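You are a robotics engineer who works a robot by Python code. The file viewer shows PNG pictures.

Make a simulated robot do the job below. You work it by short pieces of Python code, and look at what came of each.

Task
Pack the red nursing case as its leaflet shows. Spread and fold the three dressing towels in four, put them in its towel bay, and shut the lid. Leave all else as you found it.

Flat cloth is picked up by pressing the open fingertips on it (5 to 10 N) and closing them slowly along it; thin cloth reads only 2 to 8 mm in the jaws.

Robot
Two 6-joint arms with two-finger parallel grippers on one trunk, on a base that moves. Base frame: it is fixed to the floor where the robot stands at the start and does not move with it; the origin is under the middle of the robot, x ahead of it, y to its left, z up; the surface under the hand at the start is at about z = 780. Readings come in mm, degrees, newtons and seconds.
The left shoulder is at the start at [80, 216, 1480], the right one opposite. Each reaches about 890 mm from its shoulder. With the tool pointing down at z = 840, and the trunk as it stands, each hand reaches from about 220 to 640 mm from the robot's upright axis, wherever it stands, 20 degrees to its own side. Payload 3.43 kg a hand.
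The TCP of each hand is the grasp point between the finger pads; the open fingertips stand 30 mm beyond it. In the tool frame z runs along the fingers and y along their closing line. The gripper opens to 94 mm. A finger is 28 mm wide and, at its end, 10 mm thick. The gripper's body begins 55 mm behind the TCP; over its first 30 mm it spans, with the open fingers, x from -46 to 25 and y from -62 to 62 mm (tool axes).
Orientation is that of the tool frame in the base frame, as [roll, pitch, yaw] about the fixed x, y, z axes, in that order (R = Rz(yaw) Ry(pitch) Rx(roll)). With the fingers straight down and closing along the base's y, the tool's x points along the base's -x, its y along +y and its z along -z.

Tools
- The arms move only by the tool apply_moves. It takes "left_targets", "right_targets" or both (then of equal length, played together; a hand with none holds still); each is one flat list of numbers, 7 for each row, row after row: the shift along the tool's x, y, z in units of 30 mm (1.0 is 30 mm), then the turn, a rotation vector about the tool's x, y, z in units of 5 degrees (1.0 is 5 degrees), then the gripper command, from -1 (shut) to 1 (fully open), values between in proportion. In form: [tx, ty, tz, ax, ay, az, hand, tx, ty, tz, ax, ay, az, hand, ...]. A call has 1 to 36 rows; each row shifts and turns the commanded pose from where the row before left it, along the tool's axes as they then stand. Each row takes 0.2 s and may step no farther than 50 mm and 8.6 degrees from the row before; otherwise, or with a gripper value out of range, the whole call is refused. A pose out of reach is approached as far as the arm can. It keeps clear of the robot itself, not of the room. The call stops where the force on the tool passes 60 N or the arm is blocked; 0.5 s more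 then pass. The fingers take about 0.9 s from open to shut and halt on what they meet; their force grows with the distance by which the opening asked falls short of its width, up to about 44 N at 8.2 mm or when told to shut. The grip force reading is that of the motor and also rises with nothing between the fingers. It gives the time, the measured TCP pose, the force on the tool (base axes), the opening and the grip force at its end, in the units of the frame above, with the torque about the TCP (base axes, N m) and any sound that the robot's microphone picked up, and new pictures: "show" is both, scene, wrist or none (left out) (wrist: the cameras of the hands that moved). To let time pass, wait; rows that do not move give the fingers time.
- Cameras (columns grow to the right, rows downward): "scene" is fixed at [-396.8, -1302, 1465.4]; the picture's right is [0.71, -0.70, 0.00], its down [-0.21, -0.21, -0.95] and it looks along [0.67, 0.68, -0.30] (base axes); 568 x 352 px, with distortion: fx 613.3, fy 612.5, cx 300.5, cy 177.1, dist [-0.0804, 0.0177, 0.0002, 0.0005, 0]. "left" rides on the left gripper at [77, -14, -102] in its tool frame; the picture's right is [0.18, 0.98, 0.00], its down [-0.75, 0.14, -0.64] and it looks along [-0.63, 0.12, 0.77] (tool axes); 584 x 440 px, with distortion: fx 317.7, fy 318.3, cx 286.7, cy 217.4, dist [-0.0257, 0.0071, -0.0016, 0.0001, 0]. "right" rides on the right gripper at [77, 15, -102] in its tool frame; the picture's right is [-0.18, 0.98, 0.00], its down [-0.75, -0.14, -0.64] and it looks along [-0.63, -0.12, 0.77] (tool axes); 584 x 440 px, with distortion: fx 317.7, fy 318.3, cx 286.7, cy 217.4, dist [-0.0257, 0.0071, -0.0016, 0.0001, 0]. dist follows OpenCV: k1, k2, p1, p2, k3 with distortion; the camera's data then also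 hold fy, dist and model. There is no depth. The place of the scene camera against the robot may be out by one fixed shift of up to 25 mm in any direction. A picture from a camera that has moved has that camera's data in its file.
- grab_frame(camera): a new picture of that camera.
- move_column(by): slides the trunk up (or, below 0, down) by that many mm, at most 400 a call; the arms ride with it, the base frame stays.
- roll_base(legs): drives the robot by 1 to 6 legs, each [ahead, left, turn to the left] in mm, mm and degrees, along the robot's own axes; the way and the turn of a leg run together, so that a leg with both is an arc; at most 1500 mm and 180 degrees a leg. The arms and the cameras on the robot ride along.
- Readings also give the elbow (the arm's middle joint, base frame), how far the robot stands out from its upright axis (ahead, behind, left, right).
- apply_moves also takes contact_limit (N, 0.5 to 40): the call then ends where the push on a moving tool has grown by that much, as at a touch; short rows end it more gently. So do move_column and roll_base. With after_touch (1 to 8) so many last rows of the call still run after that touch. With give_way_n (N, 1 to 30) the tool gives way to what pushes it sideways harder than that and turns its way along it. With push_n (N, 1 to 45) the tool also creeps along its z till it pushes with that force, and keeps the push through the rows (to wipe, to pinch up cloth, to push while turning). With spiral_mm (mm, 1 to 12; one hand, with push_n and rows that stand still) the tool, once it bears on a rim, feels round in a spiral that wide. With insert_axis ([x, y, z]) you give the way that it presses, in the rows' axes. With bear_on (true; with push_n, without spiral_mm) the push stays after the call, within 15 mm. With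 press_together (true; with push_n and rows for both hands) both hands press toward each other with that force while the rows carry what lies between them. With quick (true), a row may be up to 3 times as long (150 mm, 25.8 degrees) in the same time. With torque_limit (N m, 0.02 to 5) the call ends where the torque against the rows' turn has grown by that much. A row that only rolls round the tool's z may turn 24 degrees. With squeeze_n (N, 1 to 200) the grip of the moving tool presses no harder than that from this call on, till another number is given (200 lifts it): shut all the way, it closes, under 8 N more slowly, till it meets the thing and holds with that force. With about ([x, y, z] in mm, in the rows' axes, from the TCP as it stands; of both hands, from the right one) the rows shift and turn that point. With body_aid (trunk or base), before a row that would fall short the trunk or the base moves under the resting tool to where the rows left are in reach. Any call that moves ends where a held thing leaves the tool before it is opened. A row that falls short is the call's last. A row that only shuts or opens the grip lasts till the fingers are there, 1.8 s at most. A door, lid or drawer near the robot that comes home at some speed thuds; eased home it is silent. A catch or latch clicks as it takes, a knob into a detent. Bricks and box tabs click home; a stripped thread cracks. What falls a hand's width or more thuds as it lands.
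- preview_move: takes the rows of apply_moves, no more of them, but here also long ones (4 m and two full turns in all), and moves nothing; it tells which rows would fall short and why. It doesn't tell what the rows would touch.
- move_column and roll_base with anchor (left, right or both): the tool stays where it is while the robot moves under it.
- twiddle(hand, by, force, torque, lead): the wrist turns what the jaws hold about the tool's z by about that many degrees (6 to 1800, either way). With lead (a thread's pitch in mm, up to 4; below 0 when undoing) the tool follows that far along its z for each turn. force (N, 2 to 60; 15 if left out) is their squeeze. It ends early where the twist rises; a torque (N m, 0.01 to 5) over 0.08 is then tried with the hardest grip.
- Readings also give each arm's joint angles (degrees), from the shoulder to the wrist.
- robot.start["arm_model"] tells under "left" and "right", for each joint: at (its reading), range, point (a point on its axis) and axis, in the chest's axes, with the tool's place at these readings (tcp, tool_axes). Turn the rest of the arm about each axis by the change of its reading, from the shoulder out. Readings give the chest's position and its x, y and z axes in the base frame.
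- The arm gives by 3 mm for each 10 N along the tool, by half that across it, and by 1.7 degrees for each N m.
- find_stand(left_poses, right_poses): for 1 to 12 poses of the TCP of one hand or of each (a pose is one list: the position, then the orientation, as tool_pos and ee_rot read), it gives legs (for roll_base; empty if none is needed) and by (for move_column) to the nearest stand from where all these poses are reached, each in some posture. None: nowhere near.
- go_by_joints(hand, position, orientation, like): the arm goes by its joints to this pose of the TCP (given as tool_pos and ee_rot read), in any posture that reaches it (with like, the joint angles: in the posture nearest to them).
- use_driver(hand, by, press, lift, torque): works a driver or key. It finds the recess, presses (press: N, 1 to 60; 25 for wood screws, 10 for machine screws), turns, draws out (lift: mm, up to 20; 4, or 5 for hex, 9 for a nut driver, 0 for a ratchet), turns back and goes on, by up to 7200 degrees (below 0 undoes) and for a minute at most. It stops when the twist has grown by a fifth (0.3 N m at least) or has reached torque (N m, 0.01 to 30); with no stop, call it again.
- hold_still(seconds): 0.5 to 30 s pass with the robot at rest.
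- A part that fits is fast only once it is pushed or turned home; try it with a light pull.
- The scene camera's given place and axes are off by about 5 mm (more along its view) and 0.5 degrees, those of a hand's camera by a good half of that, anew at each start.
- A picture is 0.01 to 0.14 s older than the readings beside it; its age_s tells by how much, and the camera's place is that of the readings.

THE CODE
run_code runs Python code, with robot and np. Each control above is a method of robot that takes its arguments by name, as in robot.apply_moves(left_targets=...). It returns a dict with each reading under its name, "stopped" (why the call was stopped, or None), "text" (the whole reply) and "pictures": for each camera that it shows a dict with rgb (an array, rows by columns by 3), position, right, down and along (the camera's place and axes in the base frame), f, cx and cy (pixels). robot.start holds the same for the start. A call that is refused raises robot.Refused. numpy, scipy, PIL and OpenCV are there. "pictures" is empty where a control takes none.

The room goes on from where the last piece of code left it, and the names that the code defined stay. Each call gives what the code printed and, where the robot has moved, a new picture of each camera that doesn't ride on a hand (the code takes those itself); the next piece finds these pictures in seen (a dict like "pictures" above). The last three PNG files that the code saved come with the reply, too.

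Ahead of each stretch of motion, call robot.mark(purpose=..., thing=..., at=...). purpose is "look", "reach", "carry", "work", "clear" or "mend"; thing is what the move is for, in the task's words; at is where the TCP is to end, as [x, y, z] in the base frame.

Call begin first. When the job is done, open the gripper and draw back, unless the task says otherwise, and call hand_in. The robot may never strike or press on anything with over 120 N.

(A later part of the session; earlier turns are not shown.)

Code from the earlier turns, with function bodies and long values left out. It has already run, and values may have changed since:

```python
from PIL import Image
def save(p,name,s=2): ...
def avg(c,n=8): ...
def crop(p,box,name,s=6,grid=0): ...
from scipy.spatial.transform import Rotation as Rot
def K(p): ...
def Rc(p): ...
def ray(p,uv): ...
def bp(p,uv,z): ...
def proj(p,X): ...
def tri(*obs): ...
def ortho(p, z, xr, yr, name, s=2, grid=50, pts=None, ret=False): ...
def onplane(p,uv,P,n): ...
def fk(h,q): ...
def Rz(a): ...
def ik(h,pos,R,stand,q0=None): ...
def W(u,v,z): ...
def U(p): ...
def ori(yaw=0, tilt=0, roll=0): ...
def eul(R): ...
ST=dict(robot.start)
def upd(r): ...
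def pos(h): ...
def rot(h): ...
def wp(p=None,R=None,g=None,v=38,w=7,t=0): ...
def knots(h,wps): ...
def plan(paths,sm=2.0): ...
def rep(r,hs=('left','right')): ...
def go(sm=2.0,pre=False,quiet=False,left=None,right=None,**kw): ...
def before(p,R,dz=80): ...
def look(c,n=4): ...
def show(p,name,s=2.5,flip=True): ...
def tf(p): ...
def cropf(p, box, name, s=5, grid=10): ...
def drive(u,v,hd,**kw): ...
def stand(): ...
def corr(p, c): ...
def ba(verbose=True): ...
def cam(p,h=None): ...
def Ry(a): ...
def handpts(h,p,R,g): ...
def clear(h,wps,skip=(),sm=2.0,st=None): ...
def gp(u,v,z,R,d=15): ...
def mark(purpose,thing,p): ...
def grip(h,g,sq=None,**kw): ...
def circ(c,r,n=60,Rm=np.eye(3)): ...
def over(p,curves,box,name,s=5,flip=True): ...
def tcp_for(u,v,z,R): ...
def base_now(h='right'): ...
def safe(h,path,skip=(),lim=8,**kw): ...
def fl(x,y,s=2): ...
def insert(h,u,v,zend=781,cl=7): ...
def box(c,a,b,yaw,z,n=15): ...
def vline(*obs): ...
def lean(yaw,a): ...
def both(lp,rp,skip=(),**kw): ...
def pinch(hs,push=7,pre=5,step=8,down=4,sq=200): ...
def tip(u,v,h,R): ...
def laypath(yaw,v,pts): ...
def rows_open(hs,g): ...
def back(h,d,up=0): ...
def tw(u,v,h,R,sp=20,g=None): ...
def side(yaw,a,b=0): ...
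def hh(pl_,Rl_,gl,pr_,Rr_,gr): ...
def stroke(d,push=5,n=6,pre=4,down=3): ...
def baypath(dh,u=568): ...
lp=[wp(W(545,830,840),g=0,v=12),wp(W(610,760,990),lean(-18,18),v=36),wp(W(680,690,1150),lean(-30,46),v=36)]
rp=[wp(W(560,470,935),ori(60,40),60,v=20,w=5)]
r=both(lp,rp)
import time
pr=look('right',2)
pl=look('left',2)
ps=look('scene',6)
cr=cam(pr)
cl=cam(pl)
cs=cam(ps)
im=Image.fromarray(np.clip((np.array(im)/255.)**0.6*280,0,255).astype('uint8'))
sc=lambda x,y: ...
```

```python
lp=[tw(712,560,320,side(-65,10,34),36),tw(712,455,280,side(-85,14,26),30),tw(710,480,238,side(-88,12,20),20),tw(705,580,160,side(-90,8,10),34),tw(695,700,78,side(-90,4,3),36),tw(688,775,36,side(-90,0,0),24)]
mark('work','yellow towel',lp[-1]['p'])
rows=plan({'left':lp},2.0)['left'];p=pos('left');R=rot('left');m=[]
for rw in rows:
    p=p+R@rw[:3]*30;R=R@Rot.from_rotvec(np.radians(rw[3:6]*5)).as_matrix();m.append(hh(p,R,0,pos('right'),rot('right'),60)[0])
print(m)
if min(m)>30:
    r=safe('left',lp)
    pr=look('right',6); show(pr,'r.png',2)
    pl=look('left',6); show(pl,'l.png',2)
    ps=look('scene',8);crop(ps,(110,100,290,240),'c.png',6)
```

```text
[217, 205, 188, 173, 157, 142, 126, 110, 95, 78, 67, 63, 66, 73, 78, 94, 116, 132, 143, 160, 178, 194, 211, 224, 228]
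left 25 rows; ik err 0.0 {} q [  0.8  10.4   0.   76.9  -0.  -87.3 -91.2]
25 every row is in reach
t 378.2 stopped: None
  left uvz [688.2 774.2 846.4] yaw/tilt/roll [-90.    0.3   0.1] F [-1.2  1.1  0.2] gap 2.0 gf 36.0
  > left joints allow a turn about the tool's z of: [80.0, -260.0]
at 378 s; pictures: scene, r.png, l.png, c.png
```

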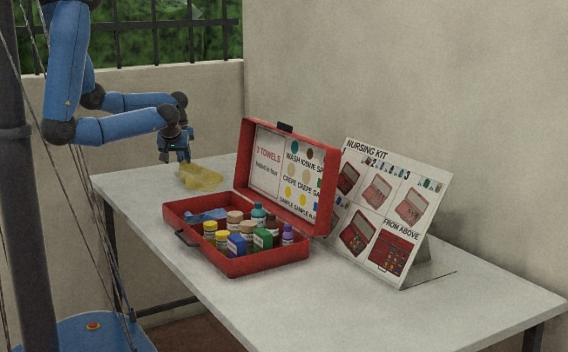

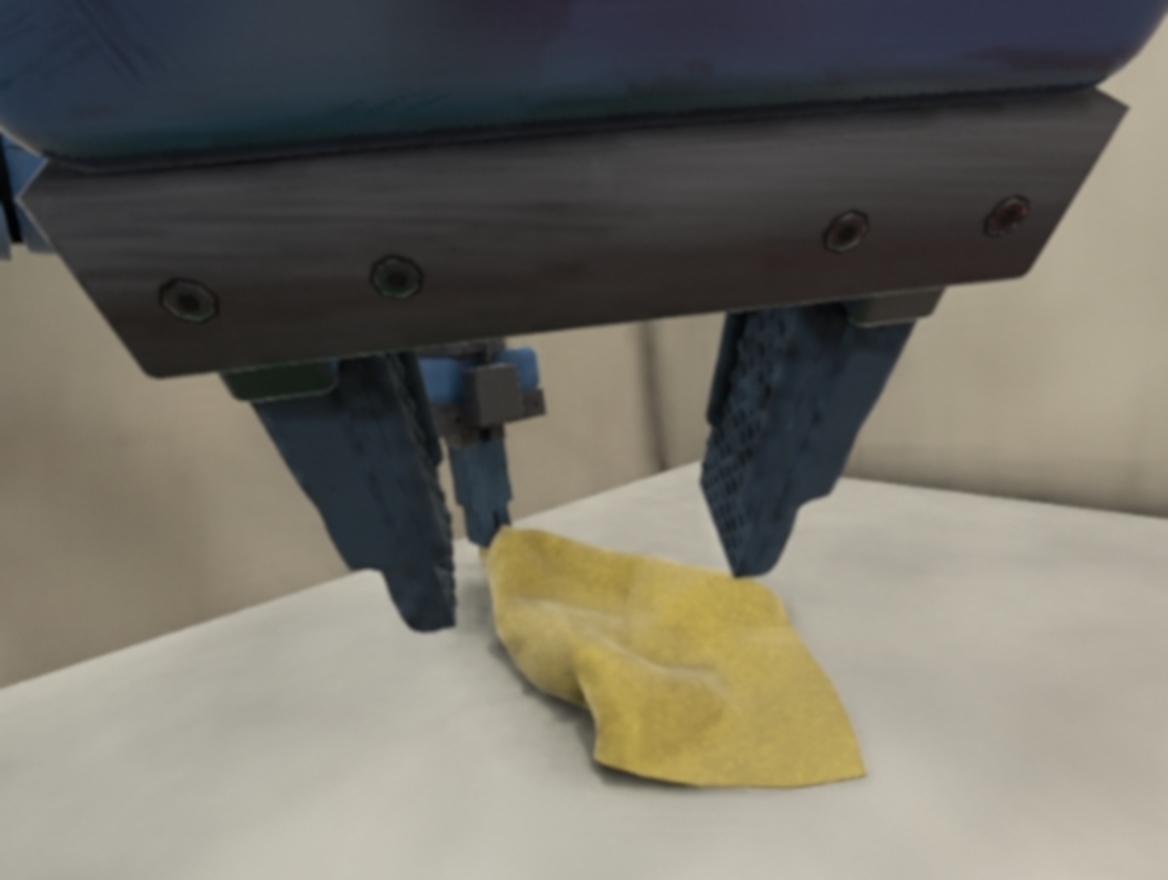

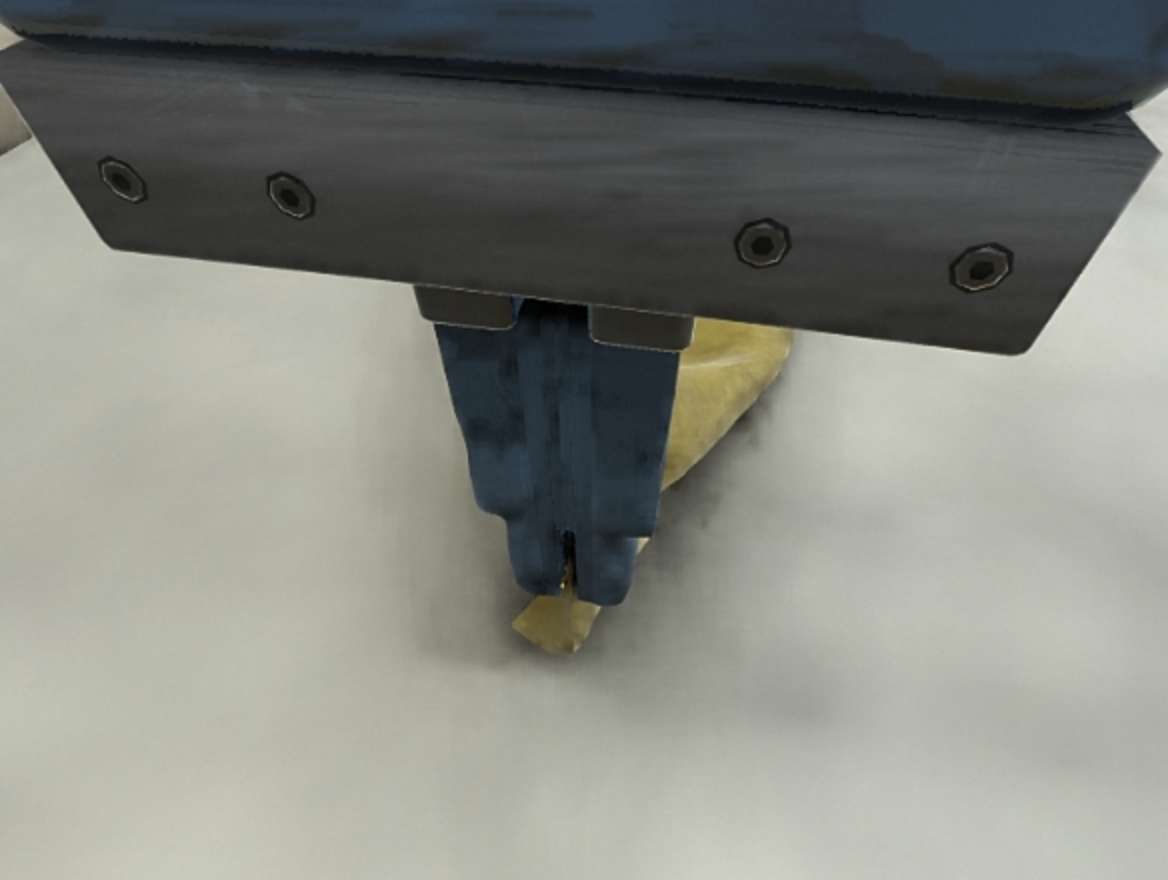

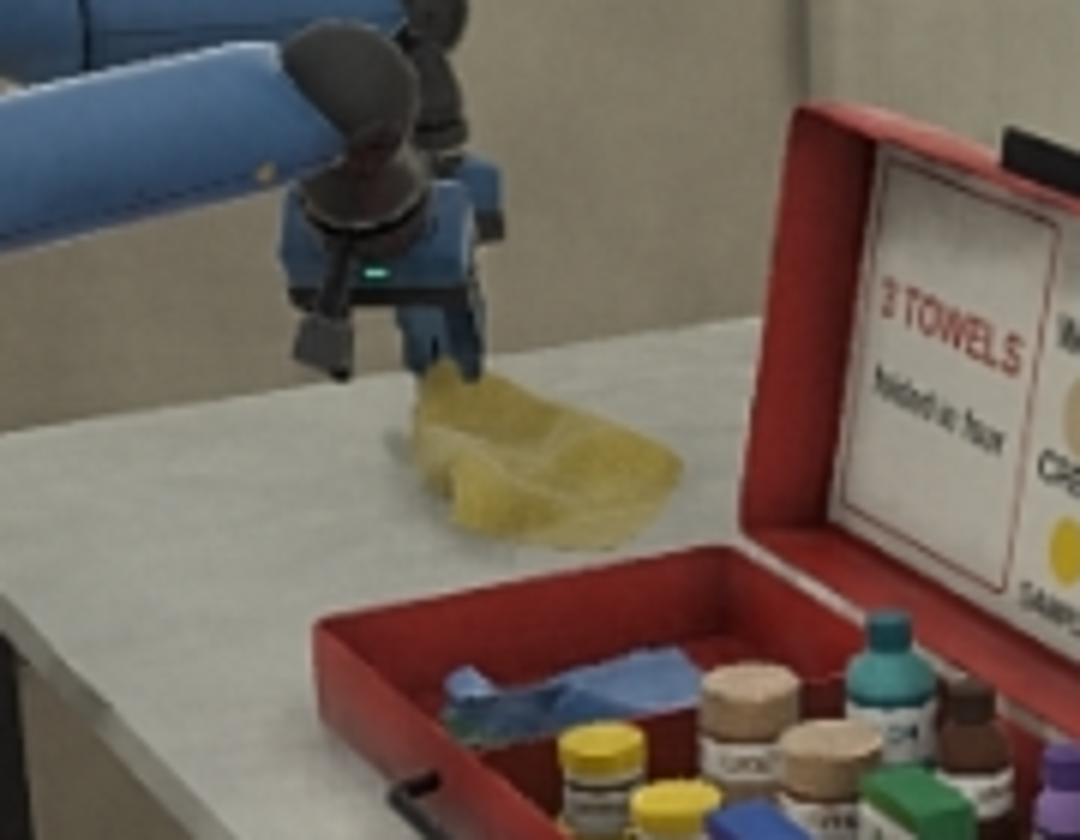

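```python
cr=cam(pr);cs=cam(ps)
sc=lambda x,y:(110+x/6-.5,100+y/6-.5)
print(tri((cr,fl(866,775)),(cs,sc(618,548))),bp(cr,fl(866,775),783))
print(tri((cr,fl(595,760)),(cs,sc(452,522))))
print(tri((cr,fl(778,595)),(cs,sc(683,462))))
ortho(cr,783,(580,880),(420,760),'o1.png',3,20)
```

```text
(array([686.1, 486.7, 784.6]), [0.4604792130420119, 0.46047921304179484]) [687.2 487.5 783. ]
(array([615.2, 562.7, 791.5]), [0.21930961054403109, 0.2193096105440631])
(array([777.3, 591.3, 794.2]), [0.34006851999391136, 0.34006851999405396])
at 378 s; pictures: o1.png
```

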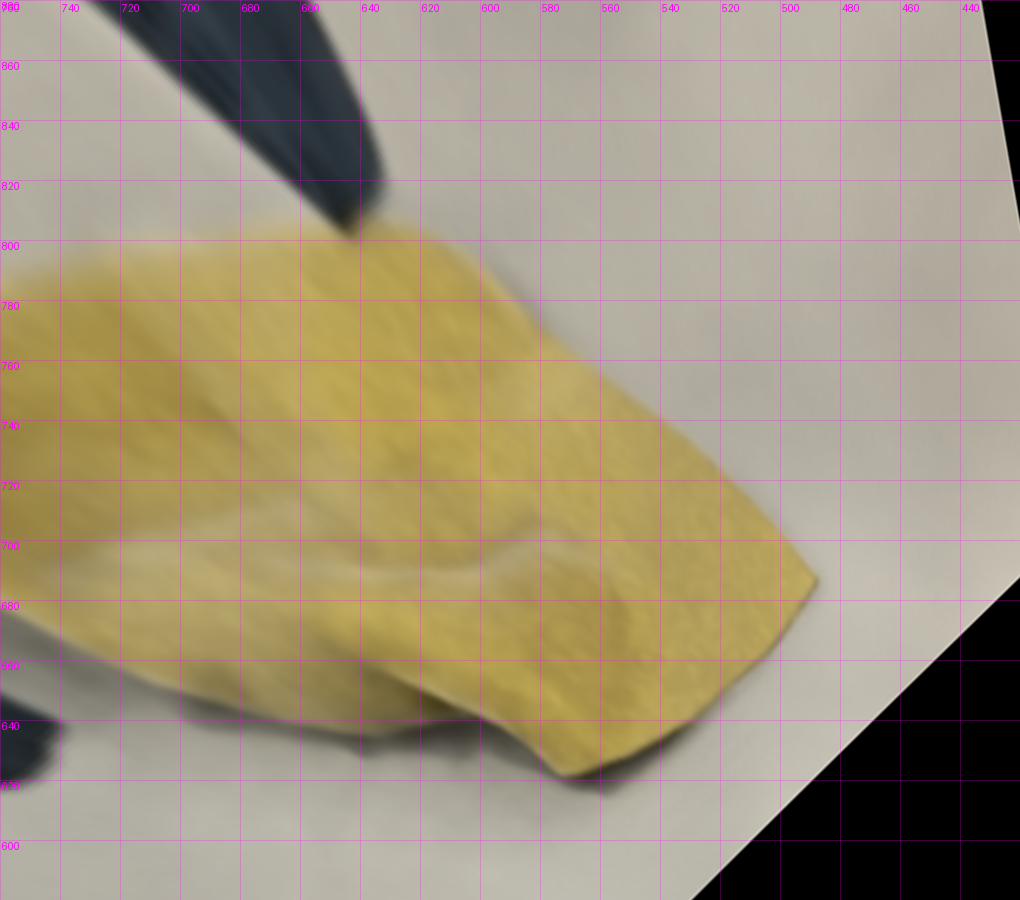

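```python
mark('reach','yellow towel',W(686,518,812))
rp=[wp(W(660,505,900),ori(80,12),46,v=30),wp(W(686,518,850),ori(90,0),46,v=22),wp(W(686,518,817),v=13)]
r=safe('right',rp)
if r:
    r=pinch(['right'],push=7,pre=3,step=7)
    pr=look('right',6); show(pr,'r.png',2)
```

```text
right 13 rows; ik err 0.0 {} q [-23.6  18.    0.   60.7   0.  -78.6 -66. ]
13 every row is in reach
t 381.2 stopped: None
  right uvz [686.4 518.1 817.1] yaw/tilt/roll [90.1 -0.2 -0.1] F [0.  0.4 0.7] gap 46.8 gf 0.1
  > right joints allow a turn about the tool's z of: [230.0, -100.0]
t 385.1 stopped: None
  right uvz [686.5 518.1 812.1] yaw/tilt/roll [90.1 -0.1 -0.2] F [0.4 0.8 6.5] gap 0.0 gf 30.3
  > right joints allow a turn about the tool's z of: [230.0, -100.0]
at 385 s; pictures: scene, r.png
```

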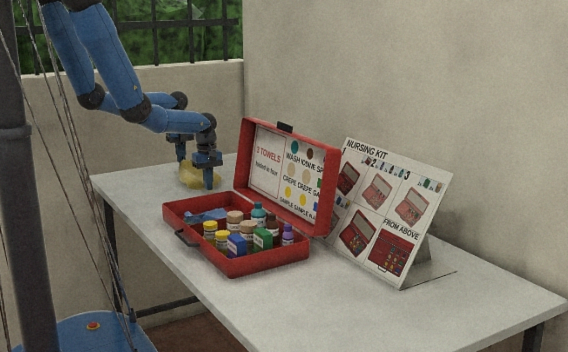

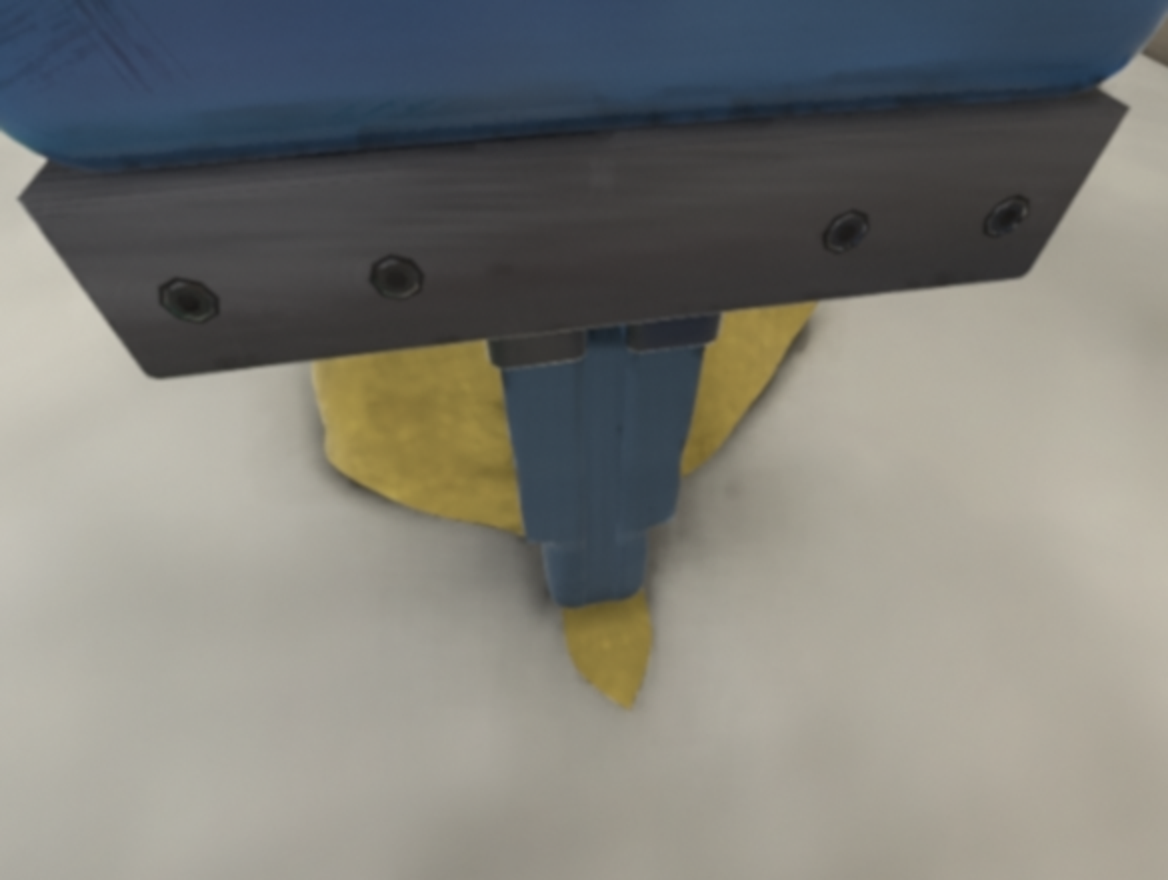

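```python
mark('mend','yellow towel',W(678,522,812))
r=safe('right',[wp(W(686,518,826),g=0,v=8),wp(W(679,521,838),ori(46),46,v=8,w=8)])
pr=look('right',6); show(pr,'r.png',2);cr=cam(pr)
ortho(cr,783,(600,780),(450,630),'o1.png',5,20)
```

```text
right 10 rows; ik err 0.0 {} q [-24.3  15.9   0.   67.7   0.  -83.5 -21.3]
10 every row is in reach
t 387.8 stopped: None
  right uvz [678.9 520.5 835.4] yaw/tilt/roll [45.9 -0.1 -0. ] F [ 0.8 -1.  -0.1] gap 46.9 gf 0.1
  > right joints allow a turn about the tool's z of: [190.0, -150.0]
at 388 s; pictures: scene, r.png, o1.png
```

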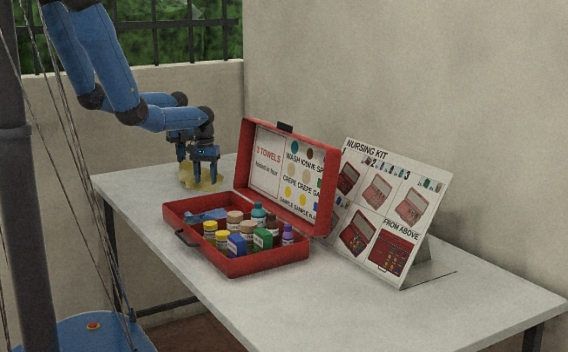

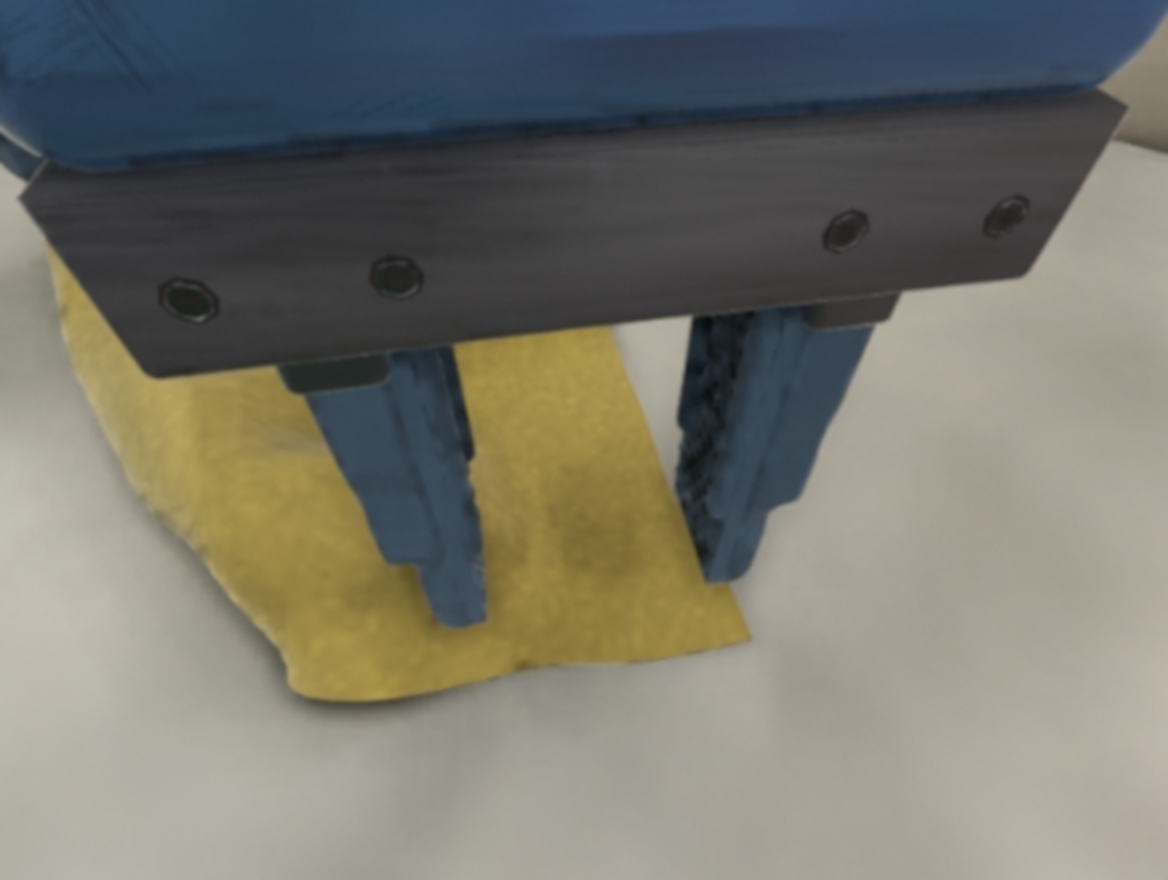

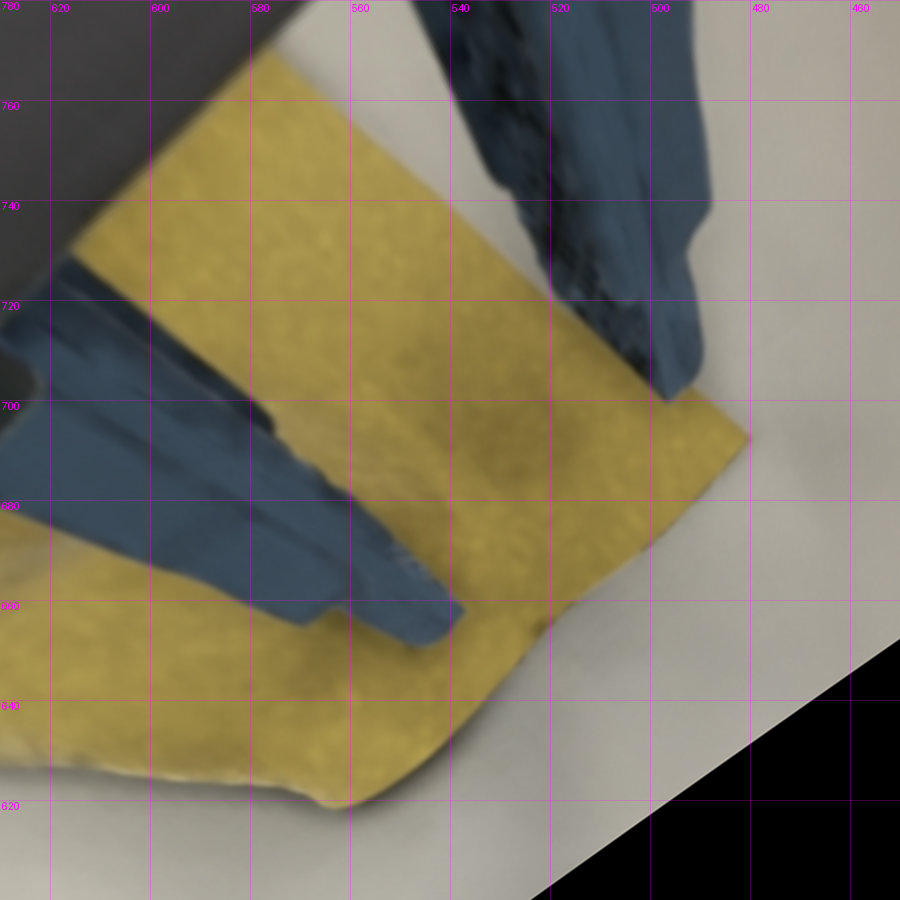

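```python
r=go(right=[wp(W(680.5,520.5,817),ori(44),46,v=10)])
r=pinch(['right'],push=7,pre=3,step=7)
pr=look('right',6); show(pr,'r.png',2)
```

```text
t 389.1 stopped: None
  right uvz [680.  521.  817.1] yaw/tilt/roll [44.2 -0.2  0.1] F [-0.6  0.7  1.4] gap 46.9 gf 0.1
  > right joints allow a turn about the tool's z of: [190.0, -150.0]
t 393.0 stopped: None
  right uvz [680.8 521.  812. ] yaw/tilt/roll [44.2  0.1  0.1] F [-0.9 -1.1  8.1] gap 2.0 gf 33.9
  > right joints allow a turn about the tool's z of: [190.0, -150.0]
at 393 s; pictures: scene, r.png
```

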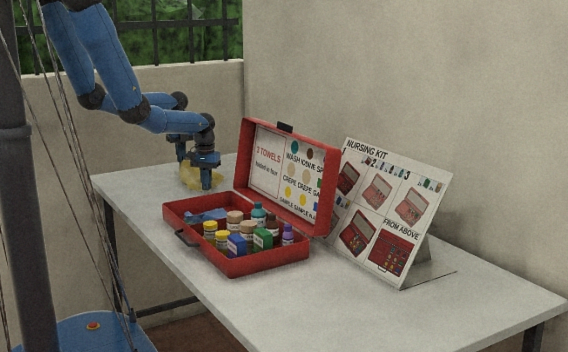

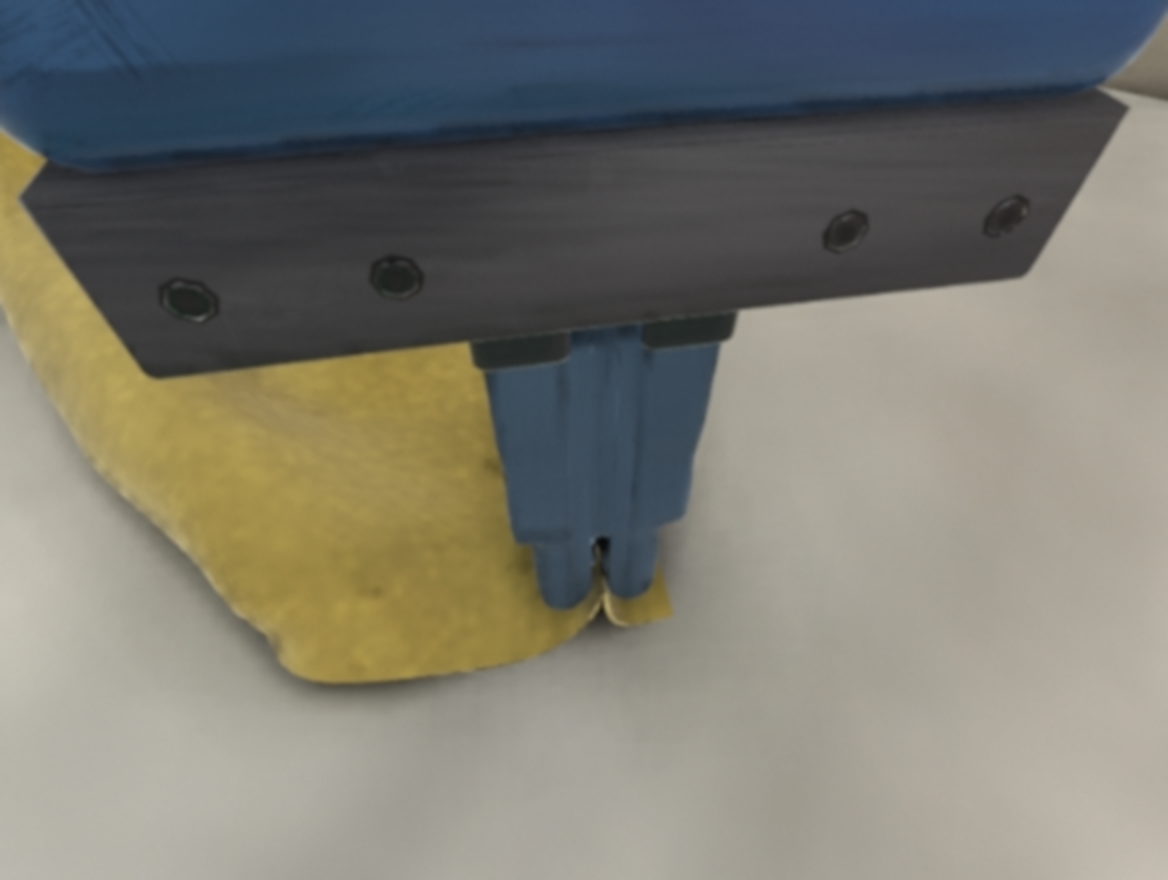

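```python
mark('work','yellow towel',W(670,560,1150))
grip('left',34)
lp=[wp(W(688,800,880),g=44,v=20),wp(W(600,790,940),ori(-65,35),60,v=30,w=8),wp(W(545,720,965),ori(-48,64),60,v=26,w=8)]
rp=[wp(W(681,522,835),g=0,v=9),wp(W(680,550,990),lean(28,18),v=32),wp(W(670,560,1150),lean(10,46),v=30)]
r=both(lp,rp)
if r:
    time.sleep(2)
    pr=look('right',3); show(pr,'r.png',2)
    pl=look('left',3); show(pl,'l.png',2)
    ps=look('scene',8);crop(ps,(110,50,290,210),'c.png',6)
```

```text
t 394.0 stopped: None
  left uvz [687.5 773.7 846.8] yaw/tilt/roll [-90.    0.3   0.1] F [-1.3  1.6 -0.5] gap 34.0 gf 0.1
  > left joints allow a turn about the tool's z of: [80.0, -260.0]
left 14 rows; ik err 0.0 {} q [ 30.6 -28.    0.  113.5  64.3 -78.2 -89.2]
right 15 rows; ik err 0.0 {} q [-41.7   7.    0.  126.8 -29.  -95.6  19.1]
16 left hand would fall short: row 13, 14, 15, 16 (row 13: the arm would meet the robot's body; short by 10.0 mm and 4.0 degrees; no clear posture reaches the last pose from here; it does with the base 0.0 mm ahead and 100.0 to the left; it does with the tool turned by [-7.0, 12.0, -27.0] degrees about the base axes; with body_aid the robot looks for a place from which the rows are in reach)
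NOT RUN
at 394 s; pictures: scene
```

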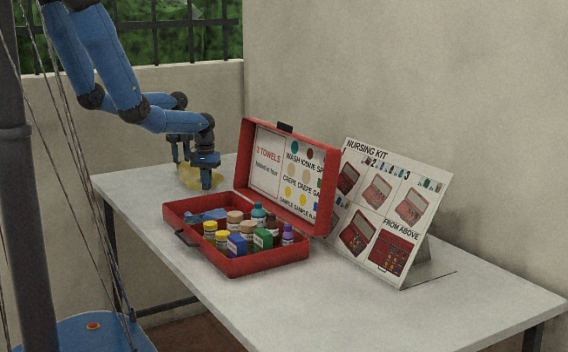

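```python
lp=[wp(W(688,800,880),g=44,v=20),wp(W(640,790,940),ori(-65,35),60,v=30,w=8),wp(W(615,725,965),ori(-48,62),60,v=26,w=8)]
rp=[wp(W(681,522,835),g=0,v=9),wp(W(705,540,990),lean(28,18),v=32),wp(W(725,550,1150),lean(10,44),v=30)]
mark('work','yellow towel',W(725,550,1150))
r=both(lp,rp)
if r:
    time.sleep(2)
    pr=look('right',3); show(pr,'r.png',2)
    pl=look('left',3); show(pl,'l.png',2)
    ps=look('scene',8);crop(ps,(110,50,290,210),'c.png',6)
```

```text
left 14 rows; ik err 0.0 {} q [ 22.3 -17.8   0.  107.9  60.6 -73.1 -80.6]
right 15 rows; ik err 0.0 {} q [-34.5  13.1   0.  119.6 -23.4 -93.9  14.9]
16 every row is in reach
t 397.8 stopped: None
  left uvz [615.7 725.3 965.6] yaw/tilt/roll [-48.2  61.9   0.4] F [-0.5 -1.2  1. ] gap 59.0 gf 0.1
  right uvz [ 726.   549.8 1146.4] yaw/tilt/roll [13.8 42.8 -9.5] F [ 1.   0.7 -0.5] gap 2.0 gf 34.7
  > left joints allow a turn about the tool's z of: [90.0, -250.0]
  > right joints allow a turn about the tool's z of: [150.0, -180.0]
at 402 s; pictures: scene, r.png, l.png, c.png
```

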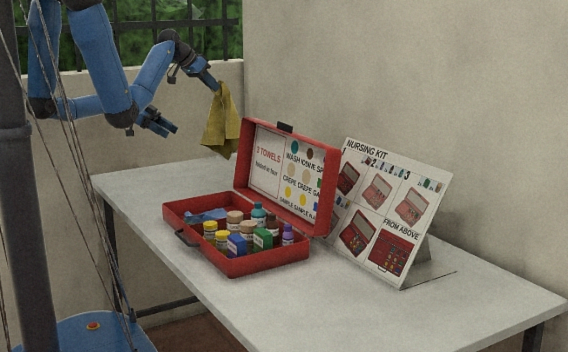

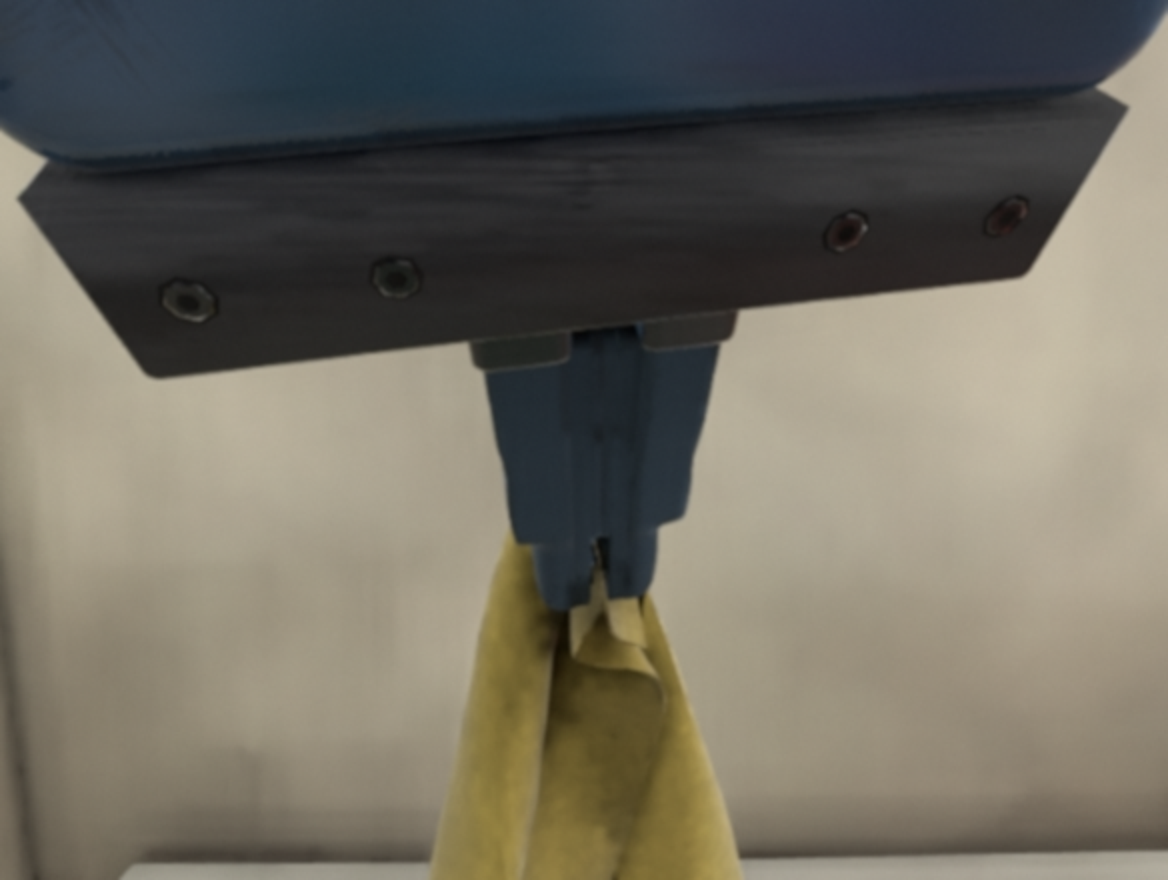

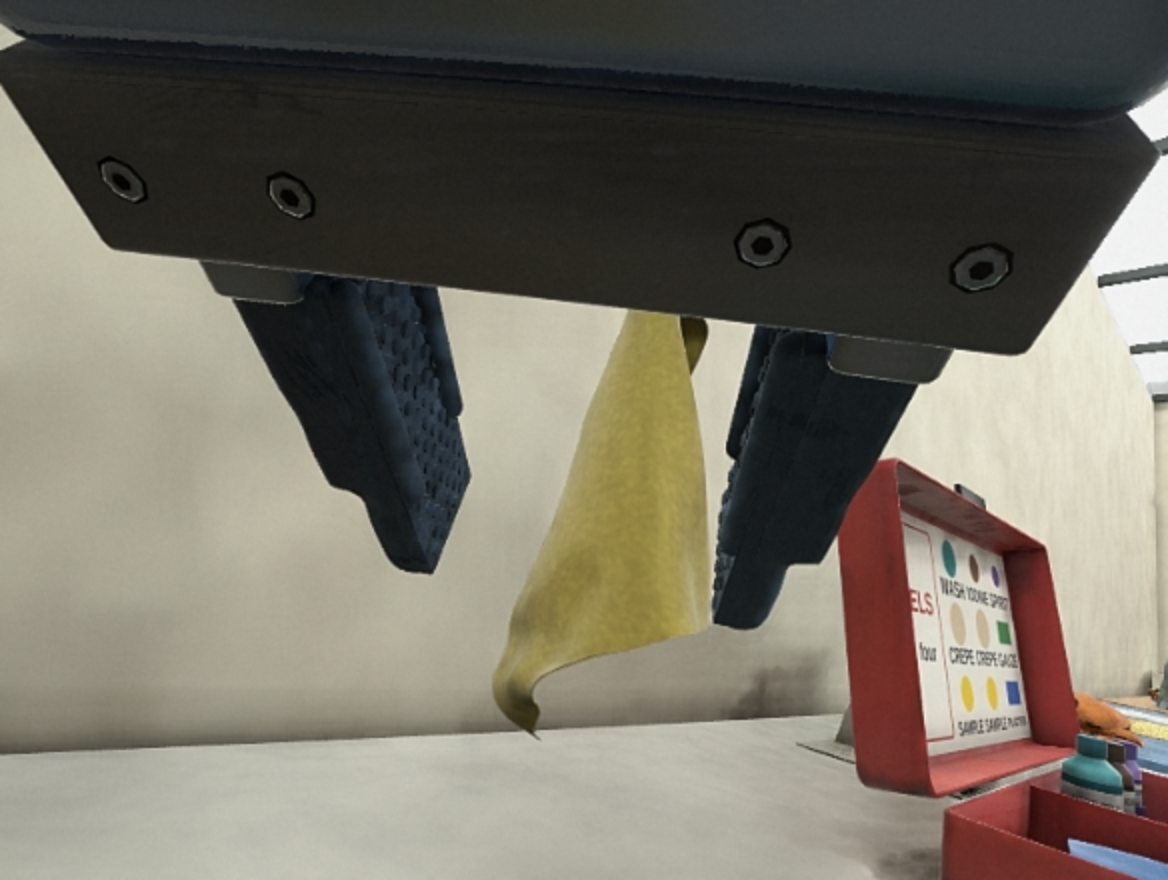

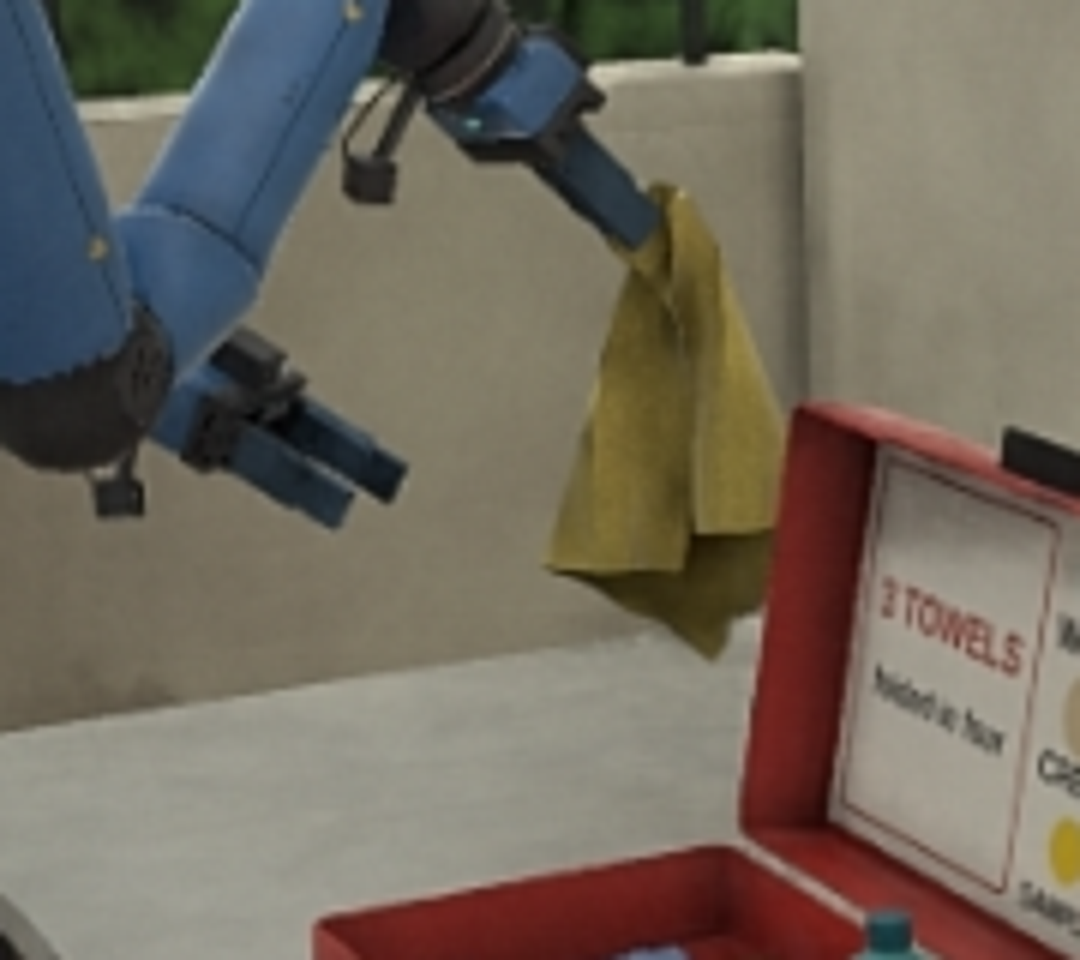

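```python
pr=look('right',3);pl=look('left',3);ps=look('scene',12)
cr=cam(pr);cl=cam(pl);cs=cam(ps)
crop(ps,(190,70,250,165),'c.png',11)
sc=lambda x,y:(110+x/6-.5,50+y/6-.5)
print('diag',tri((cl,fl(540,739)),(cs,sc(712,660))))
print('nearfold',tri((cl,fl(708,628)),(cs,sc(548,567))))
def atv(c,uv,v):
    a=bp(c,uv,800);b=bp(c,uv,900);return a+(b-a)*(v-a[1])/(b[1]-a[1])
def atu(c,uv,u):
    a=bp(c,uv,800);b=bp(c,uv,900);return a+(b-a)*(u-a[0])/(b[0]-a[0])
for v in(470,510,550): print(v,atv(cs,sc(685,570),v),atv(cs,sc(697,533),v))
print(cr['position'])
for u in(730,760,790):
    print(u,[atu(cr,fl(*q),u).round() for q in[(615,878),(662,700),(740,878),(432,878),(522,878)]])
```

```text
diag (array([790.1, 573. , 860.2]), [0.8958349857023739, 0.8958349857024492])
nearfold (array([689.3, 577.9, 931.6]), [0.05350056134135978, 0.0535005613412463])
470 [727.3 470.  948.3] [735.5 470.  968.7]
510 [745.7 510.  937. ] [754.1 510.  957.9]
550 [764.1 550.  925.7] [772.7 550.  947. ]
[ 602.1  550.  1165.5]
730 [array([ 730.,  544., 1054.]), array([ 730.,  534., 1096.]), array([ 730.,  516., 1054.]), array([ 730.,  585., 1055.]), array([ 730.,  565., 1055.])]
760 [array([ 760.,  543., 1028.]), array([ 760.,  530., 1080.]), array([ 760.,  508., 1028.]), array([ 760.,  593., 1029.]), array([ 760.,  568., 1029.])]
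790 [array([ 790.,  541., 1002.]), array([ 790.,  527., 1063.]), array([ 790.,  500., 1001.]), array([ 790.,  601., 1003.]), array([ 790.,  572., 1003.])]
at 402 s; pictures: c.png
```

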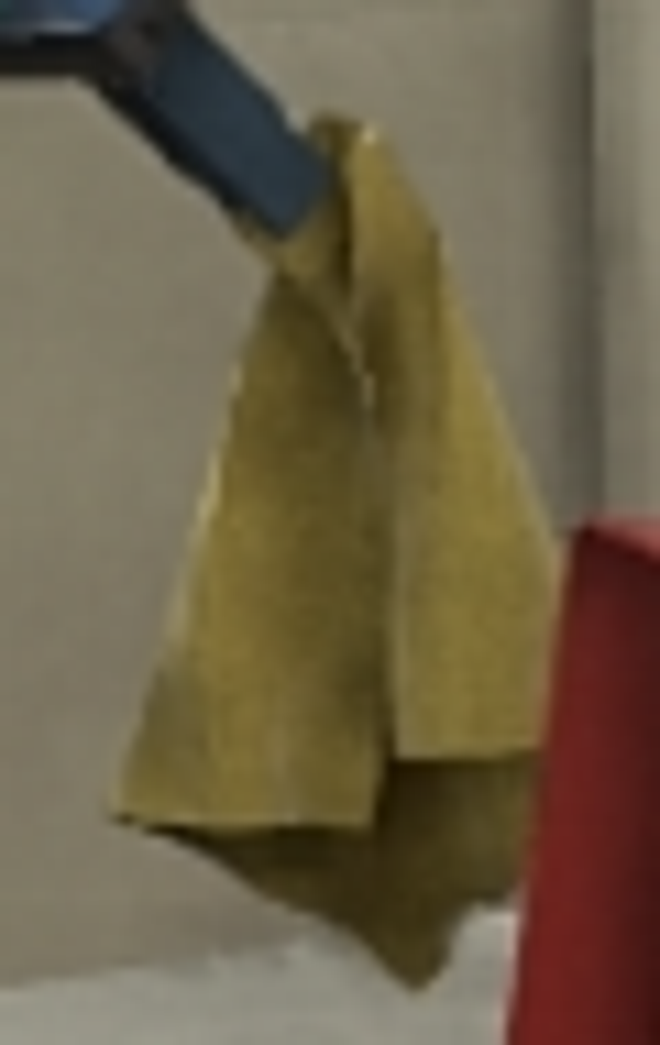

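```python
lp=[wp(W(612,620,978),ori(-28,70),56,v=28,w=6),wp(W(645,510,988),ori(-6,76),52,v=26,w=6)]
mark('reach','yellow towel',W(745,500,975))
clear('left',lp);t=go(left=lp+[wp(W(745,500,975))],pre=True)
print(ST['right_elbow'] if 'right_elbow' in ST else [k for k in ST if 'elbow' in k])
```

```text
left 11 rows; ik err 0.0 {} q [-53.5  -9.2   0.   96.3 -73.6 -47.8  81. ]
13 every row is in reach
[448.0, 311.0, 1110.0]
at 402 s; pictures: scene
```

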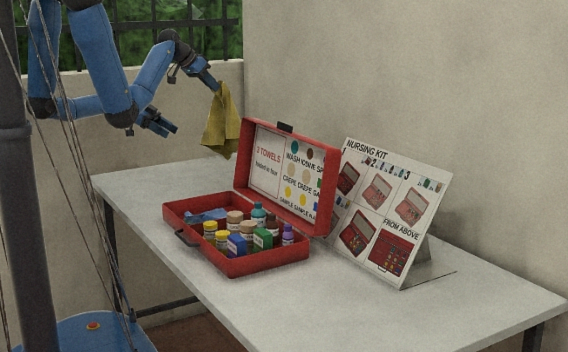

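```python
r=safe('left',lp)
pl=look('left',3); show(pl,'l.png',2)
ps=look('scene',8);crop(ps,(110,50,290,210),'c.png',6)
```

```text
left 11 rows; ik err 0.0 {} q [-53.5  -9.2   0.   96.3 -73.6 -47.8  81. ]
11 every row is in reach
t 405.4 stopped: None
  left uvz [644.7 510.  987.8] yaw/tilt/roll [-5.7 76.  -0.5] F [-3.  -2.5 -0.2] gap 53.0 gf 0.1
  > left joints allow a turn about the tool's z of: [250.0, -90.0]
at 405 s; pictures: scene, l.png, c.png
```

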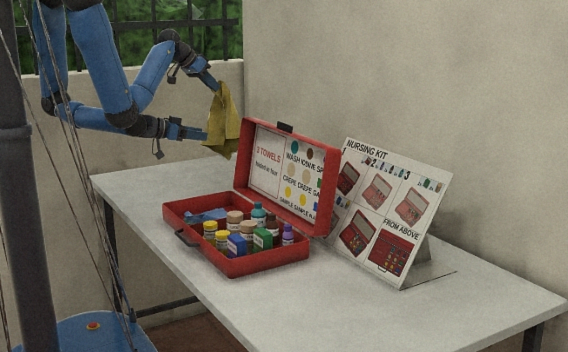

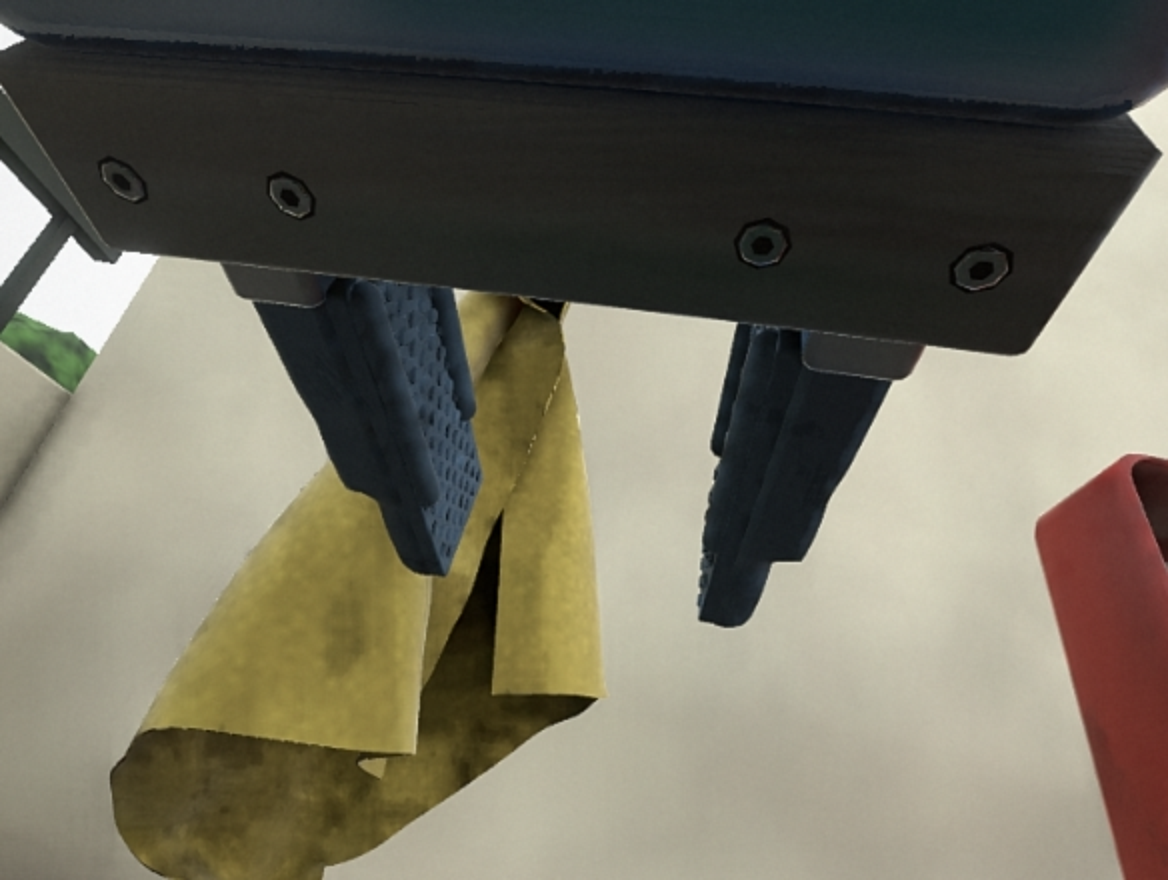

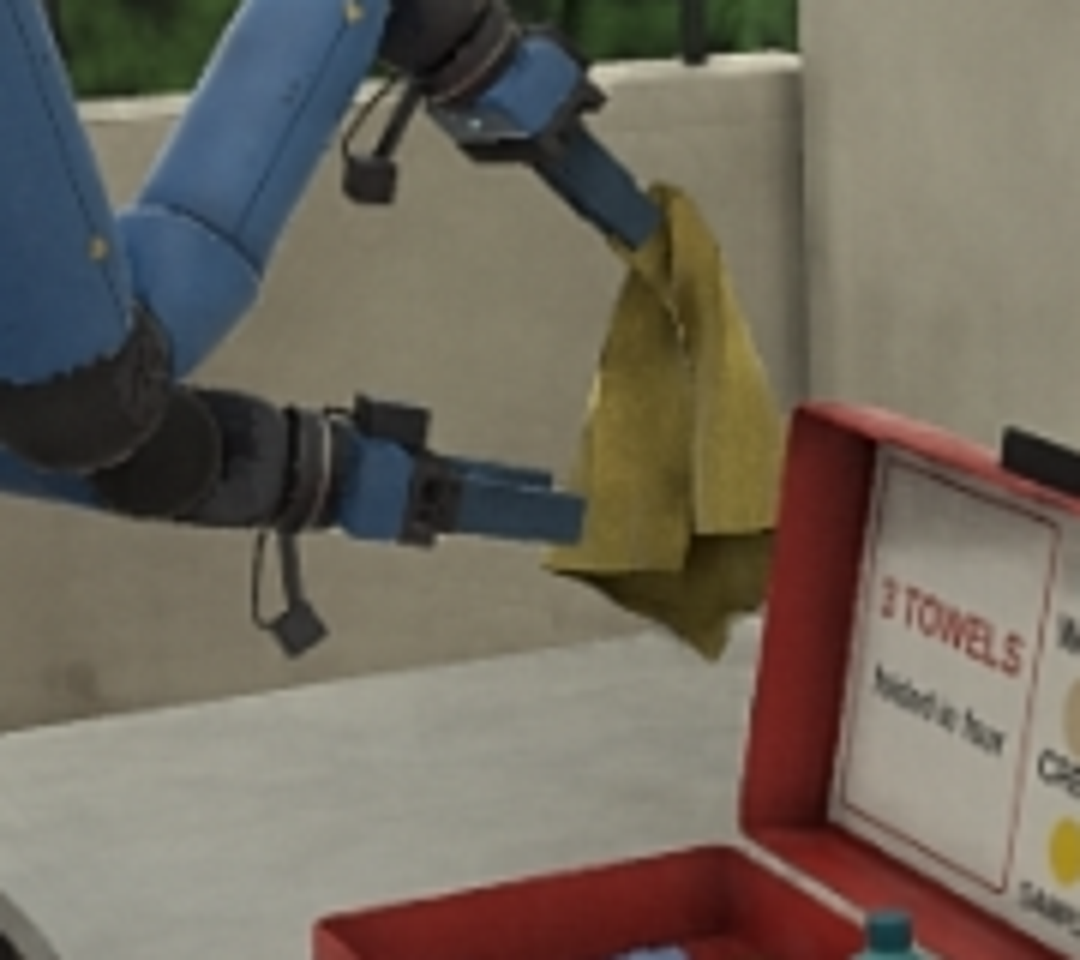

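```python
cl=cam(pl);cs=cam(ps)
print('C2',tri((cl,fl(492,693)),(cs,sc(697,533))))
print('C_1',tri((cl,fl(385,778)),(cs,sc(685,570))))
for q in[(530,694),(570,694),(606,697)]:
    best=min(((tri((cl,fl(*q)),(cs,sc(x,533-(x-697)*0.06)))) for x in range(700,790,3)),key=lambda t:t[1][0]);print(q,best)
    print([atu(cl,fl(*q),u).round() for u in(760,780,800)])
print([atu(cl,fl(500,520),u).round() for u in(750,760,770)])
print([atu(cl,fl(416,752),u).round() for u in(700,720,740)])
print(cl['position'])
```

```text
C2 (array([762.2, 527. , 952.3]), [0.97145917075659, 0.9714591707567791])
C_1 (array([766.7, 555.1, 922.2]), [2.0043166422299428, 2.0043166422300405])
(530, 694) (array([781.3, 515. , 954.6]), [0.06282740477365485, 0.06282740477363284])
[array([760., 514., 953.]), array([780., 515., 954.]), array([800., 516., 956.])]
(570, 694) (array([787.9, 500.5, 957.7]), [0.04583700665056174, 0.04583700665063803])
[array([760., 501., 956.]), array([780., 501., 957.]), array([800., 500., 959.])]
(606, 697) (array([800.1, 486.2, 960.1]), [0.0032862047046270716, 0.003286204704451121])
[array([760., 489., 957.]), array([780., 488., 959.]), array([800., 486., 960.])]
[array([ 750.,  537., 1007.]), array([ 760.,  538., 1010.]), array([ 770.,  540., 1013.])]
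[array([700., 535., 932.]), array([720., 539., 931.]), array([740., 542., 931.])]
[533.3 504.6 939.4]
at 405 s; pictures: none, as the robot has not moved
```

```python
Rg=ori(4,78)
lp=[wp(W(700,505,952),Rg,48,v=22),wp(W(755,511,938),Rg,48,v=14)]
mark('reach','yellow towel',W(759,512,974))
r=safe('left',lp)
time.sleep(1)
pl=look('left',3); show(pl,'l.png',2)
ps=look('scene',8);crop(ps,(170,90,260,180),'c.png',11)
```

```text
left 10 rows; ik err 0.0 {} q [-43.8   9.4   0.   64.8 -88.4 -46.1 100.4]
10 every row is in reach
t 407.8 stopped: None
  left uvz [754.9 510.9 937.3] yaw/tilt/roll [ 4.1 77.8 -0.2] F [-2.4 -0.5 -0.1] gap 46.9 gf 0.1
  > left joints allow a turn about the tool's z of: [270.0, -70.0]
at 409 s; pictures: scene, l.png, c.png
```

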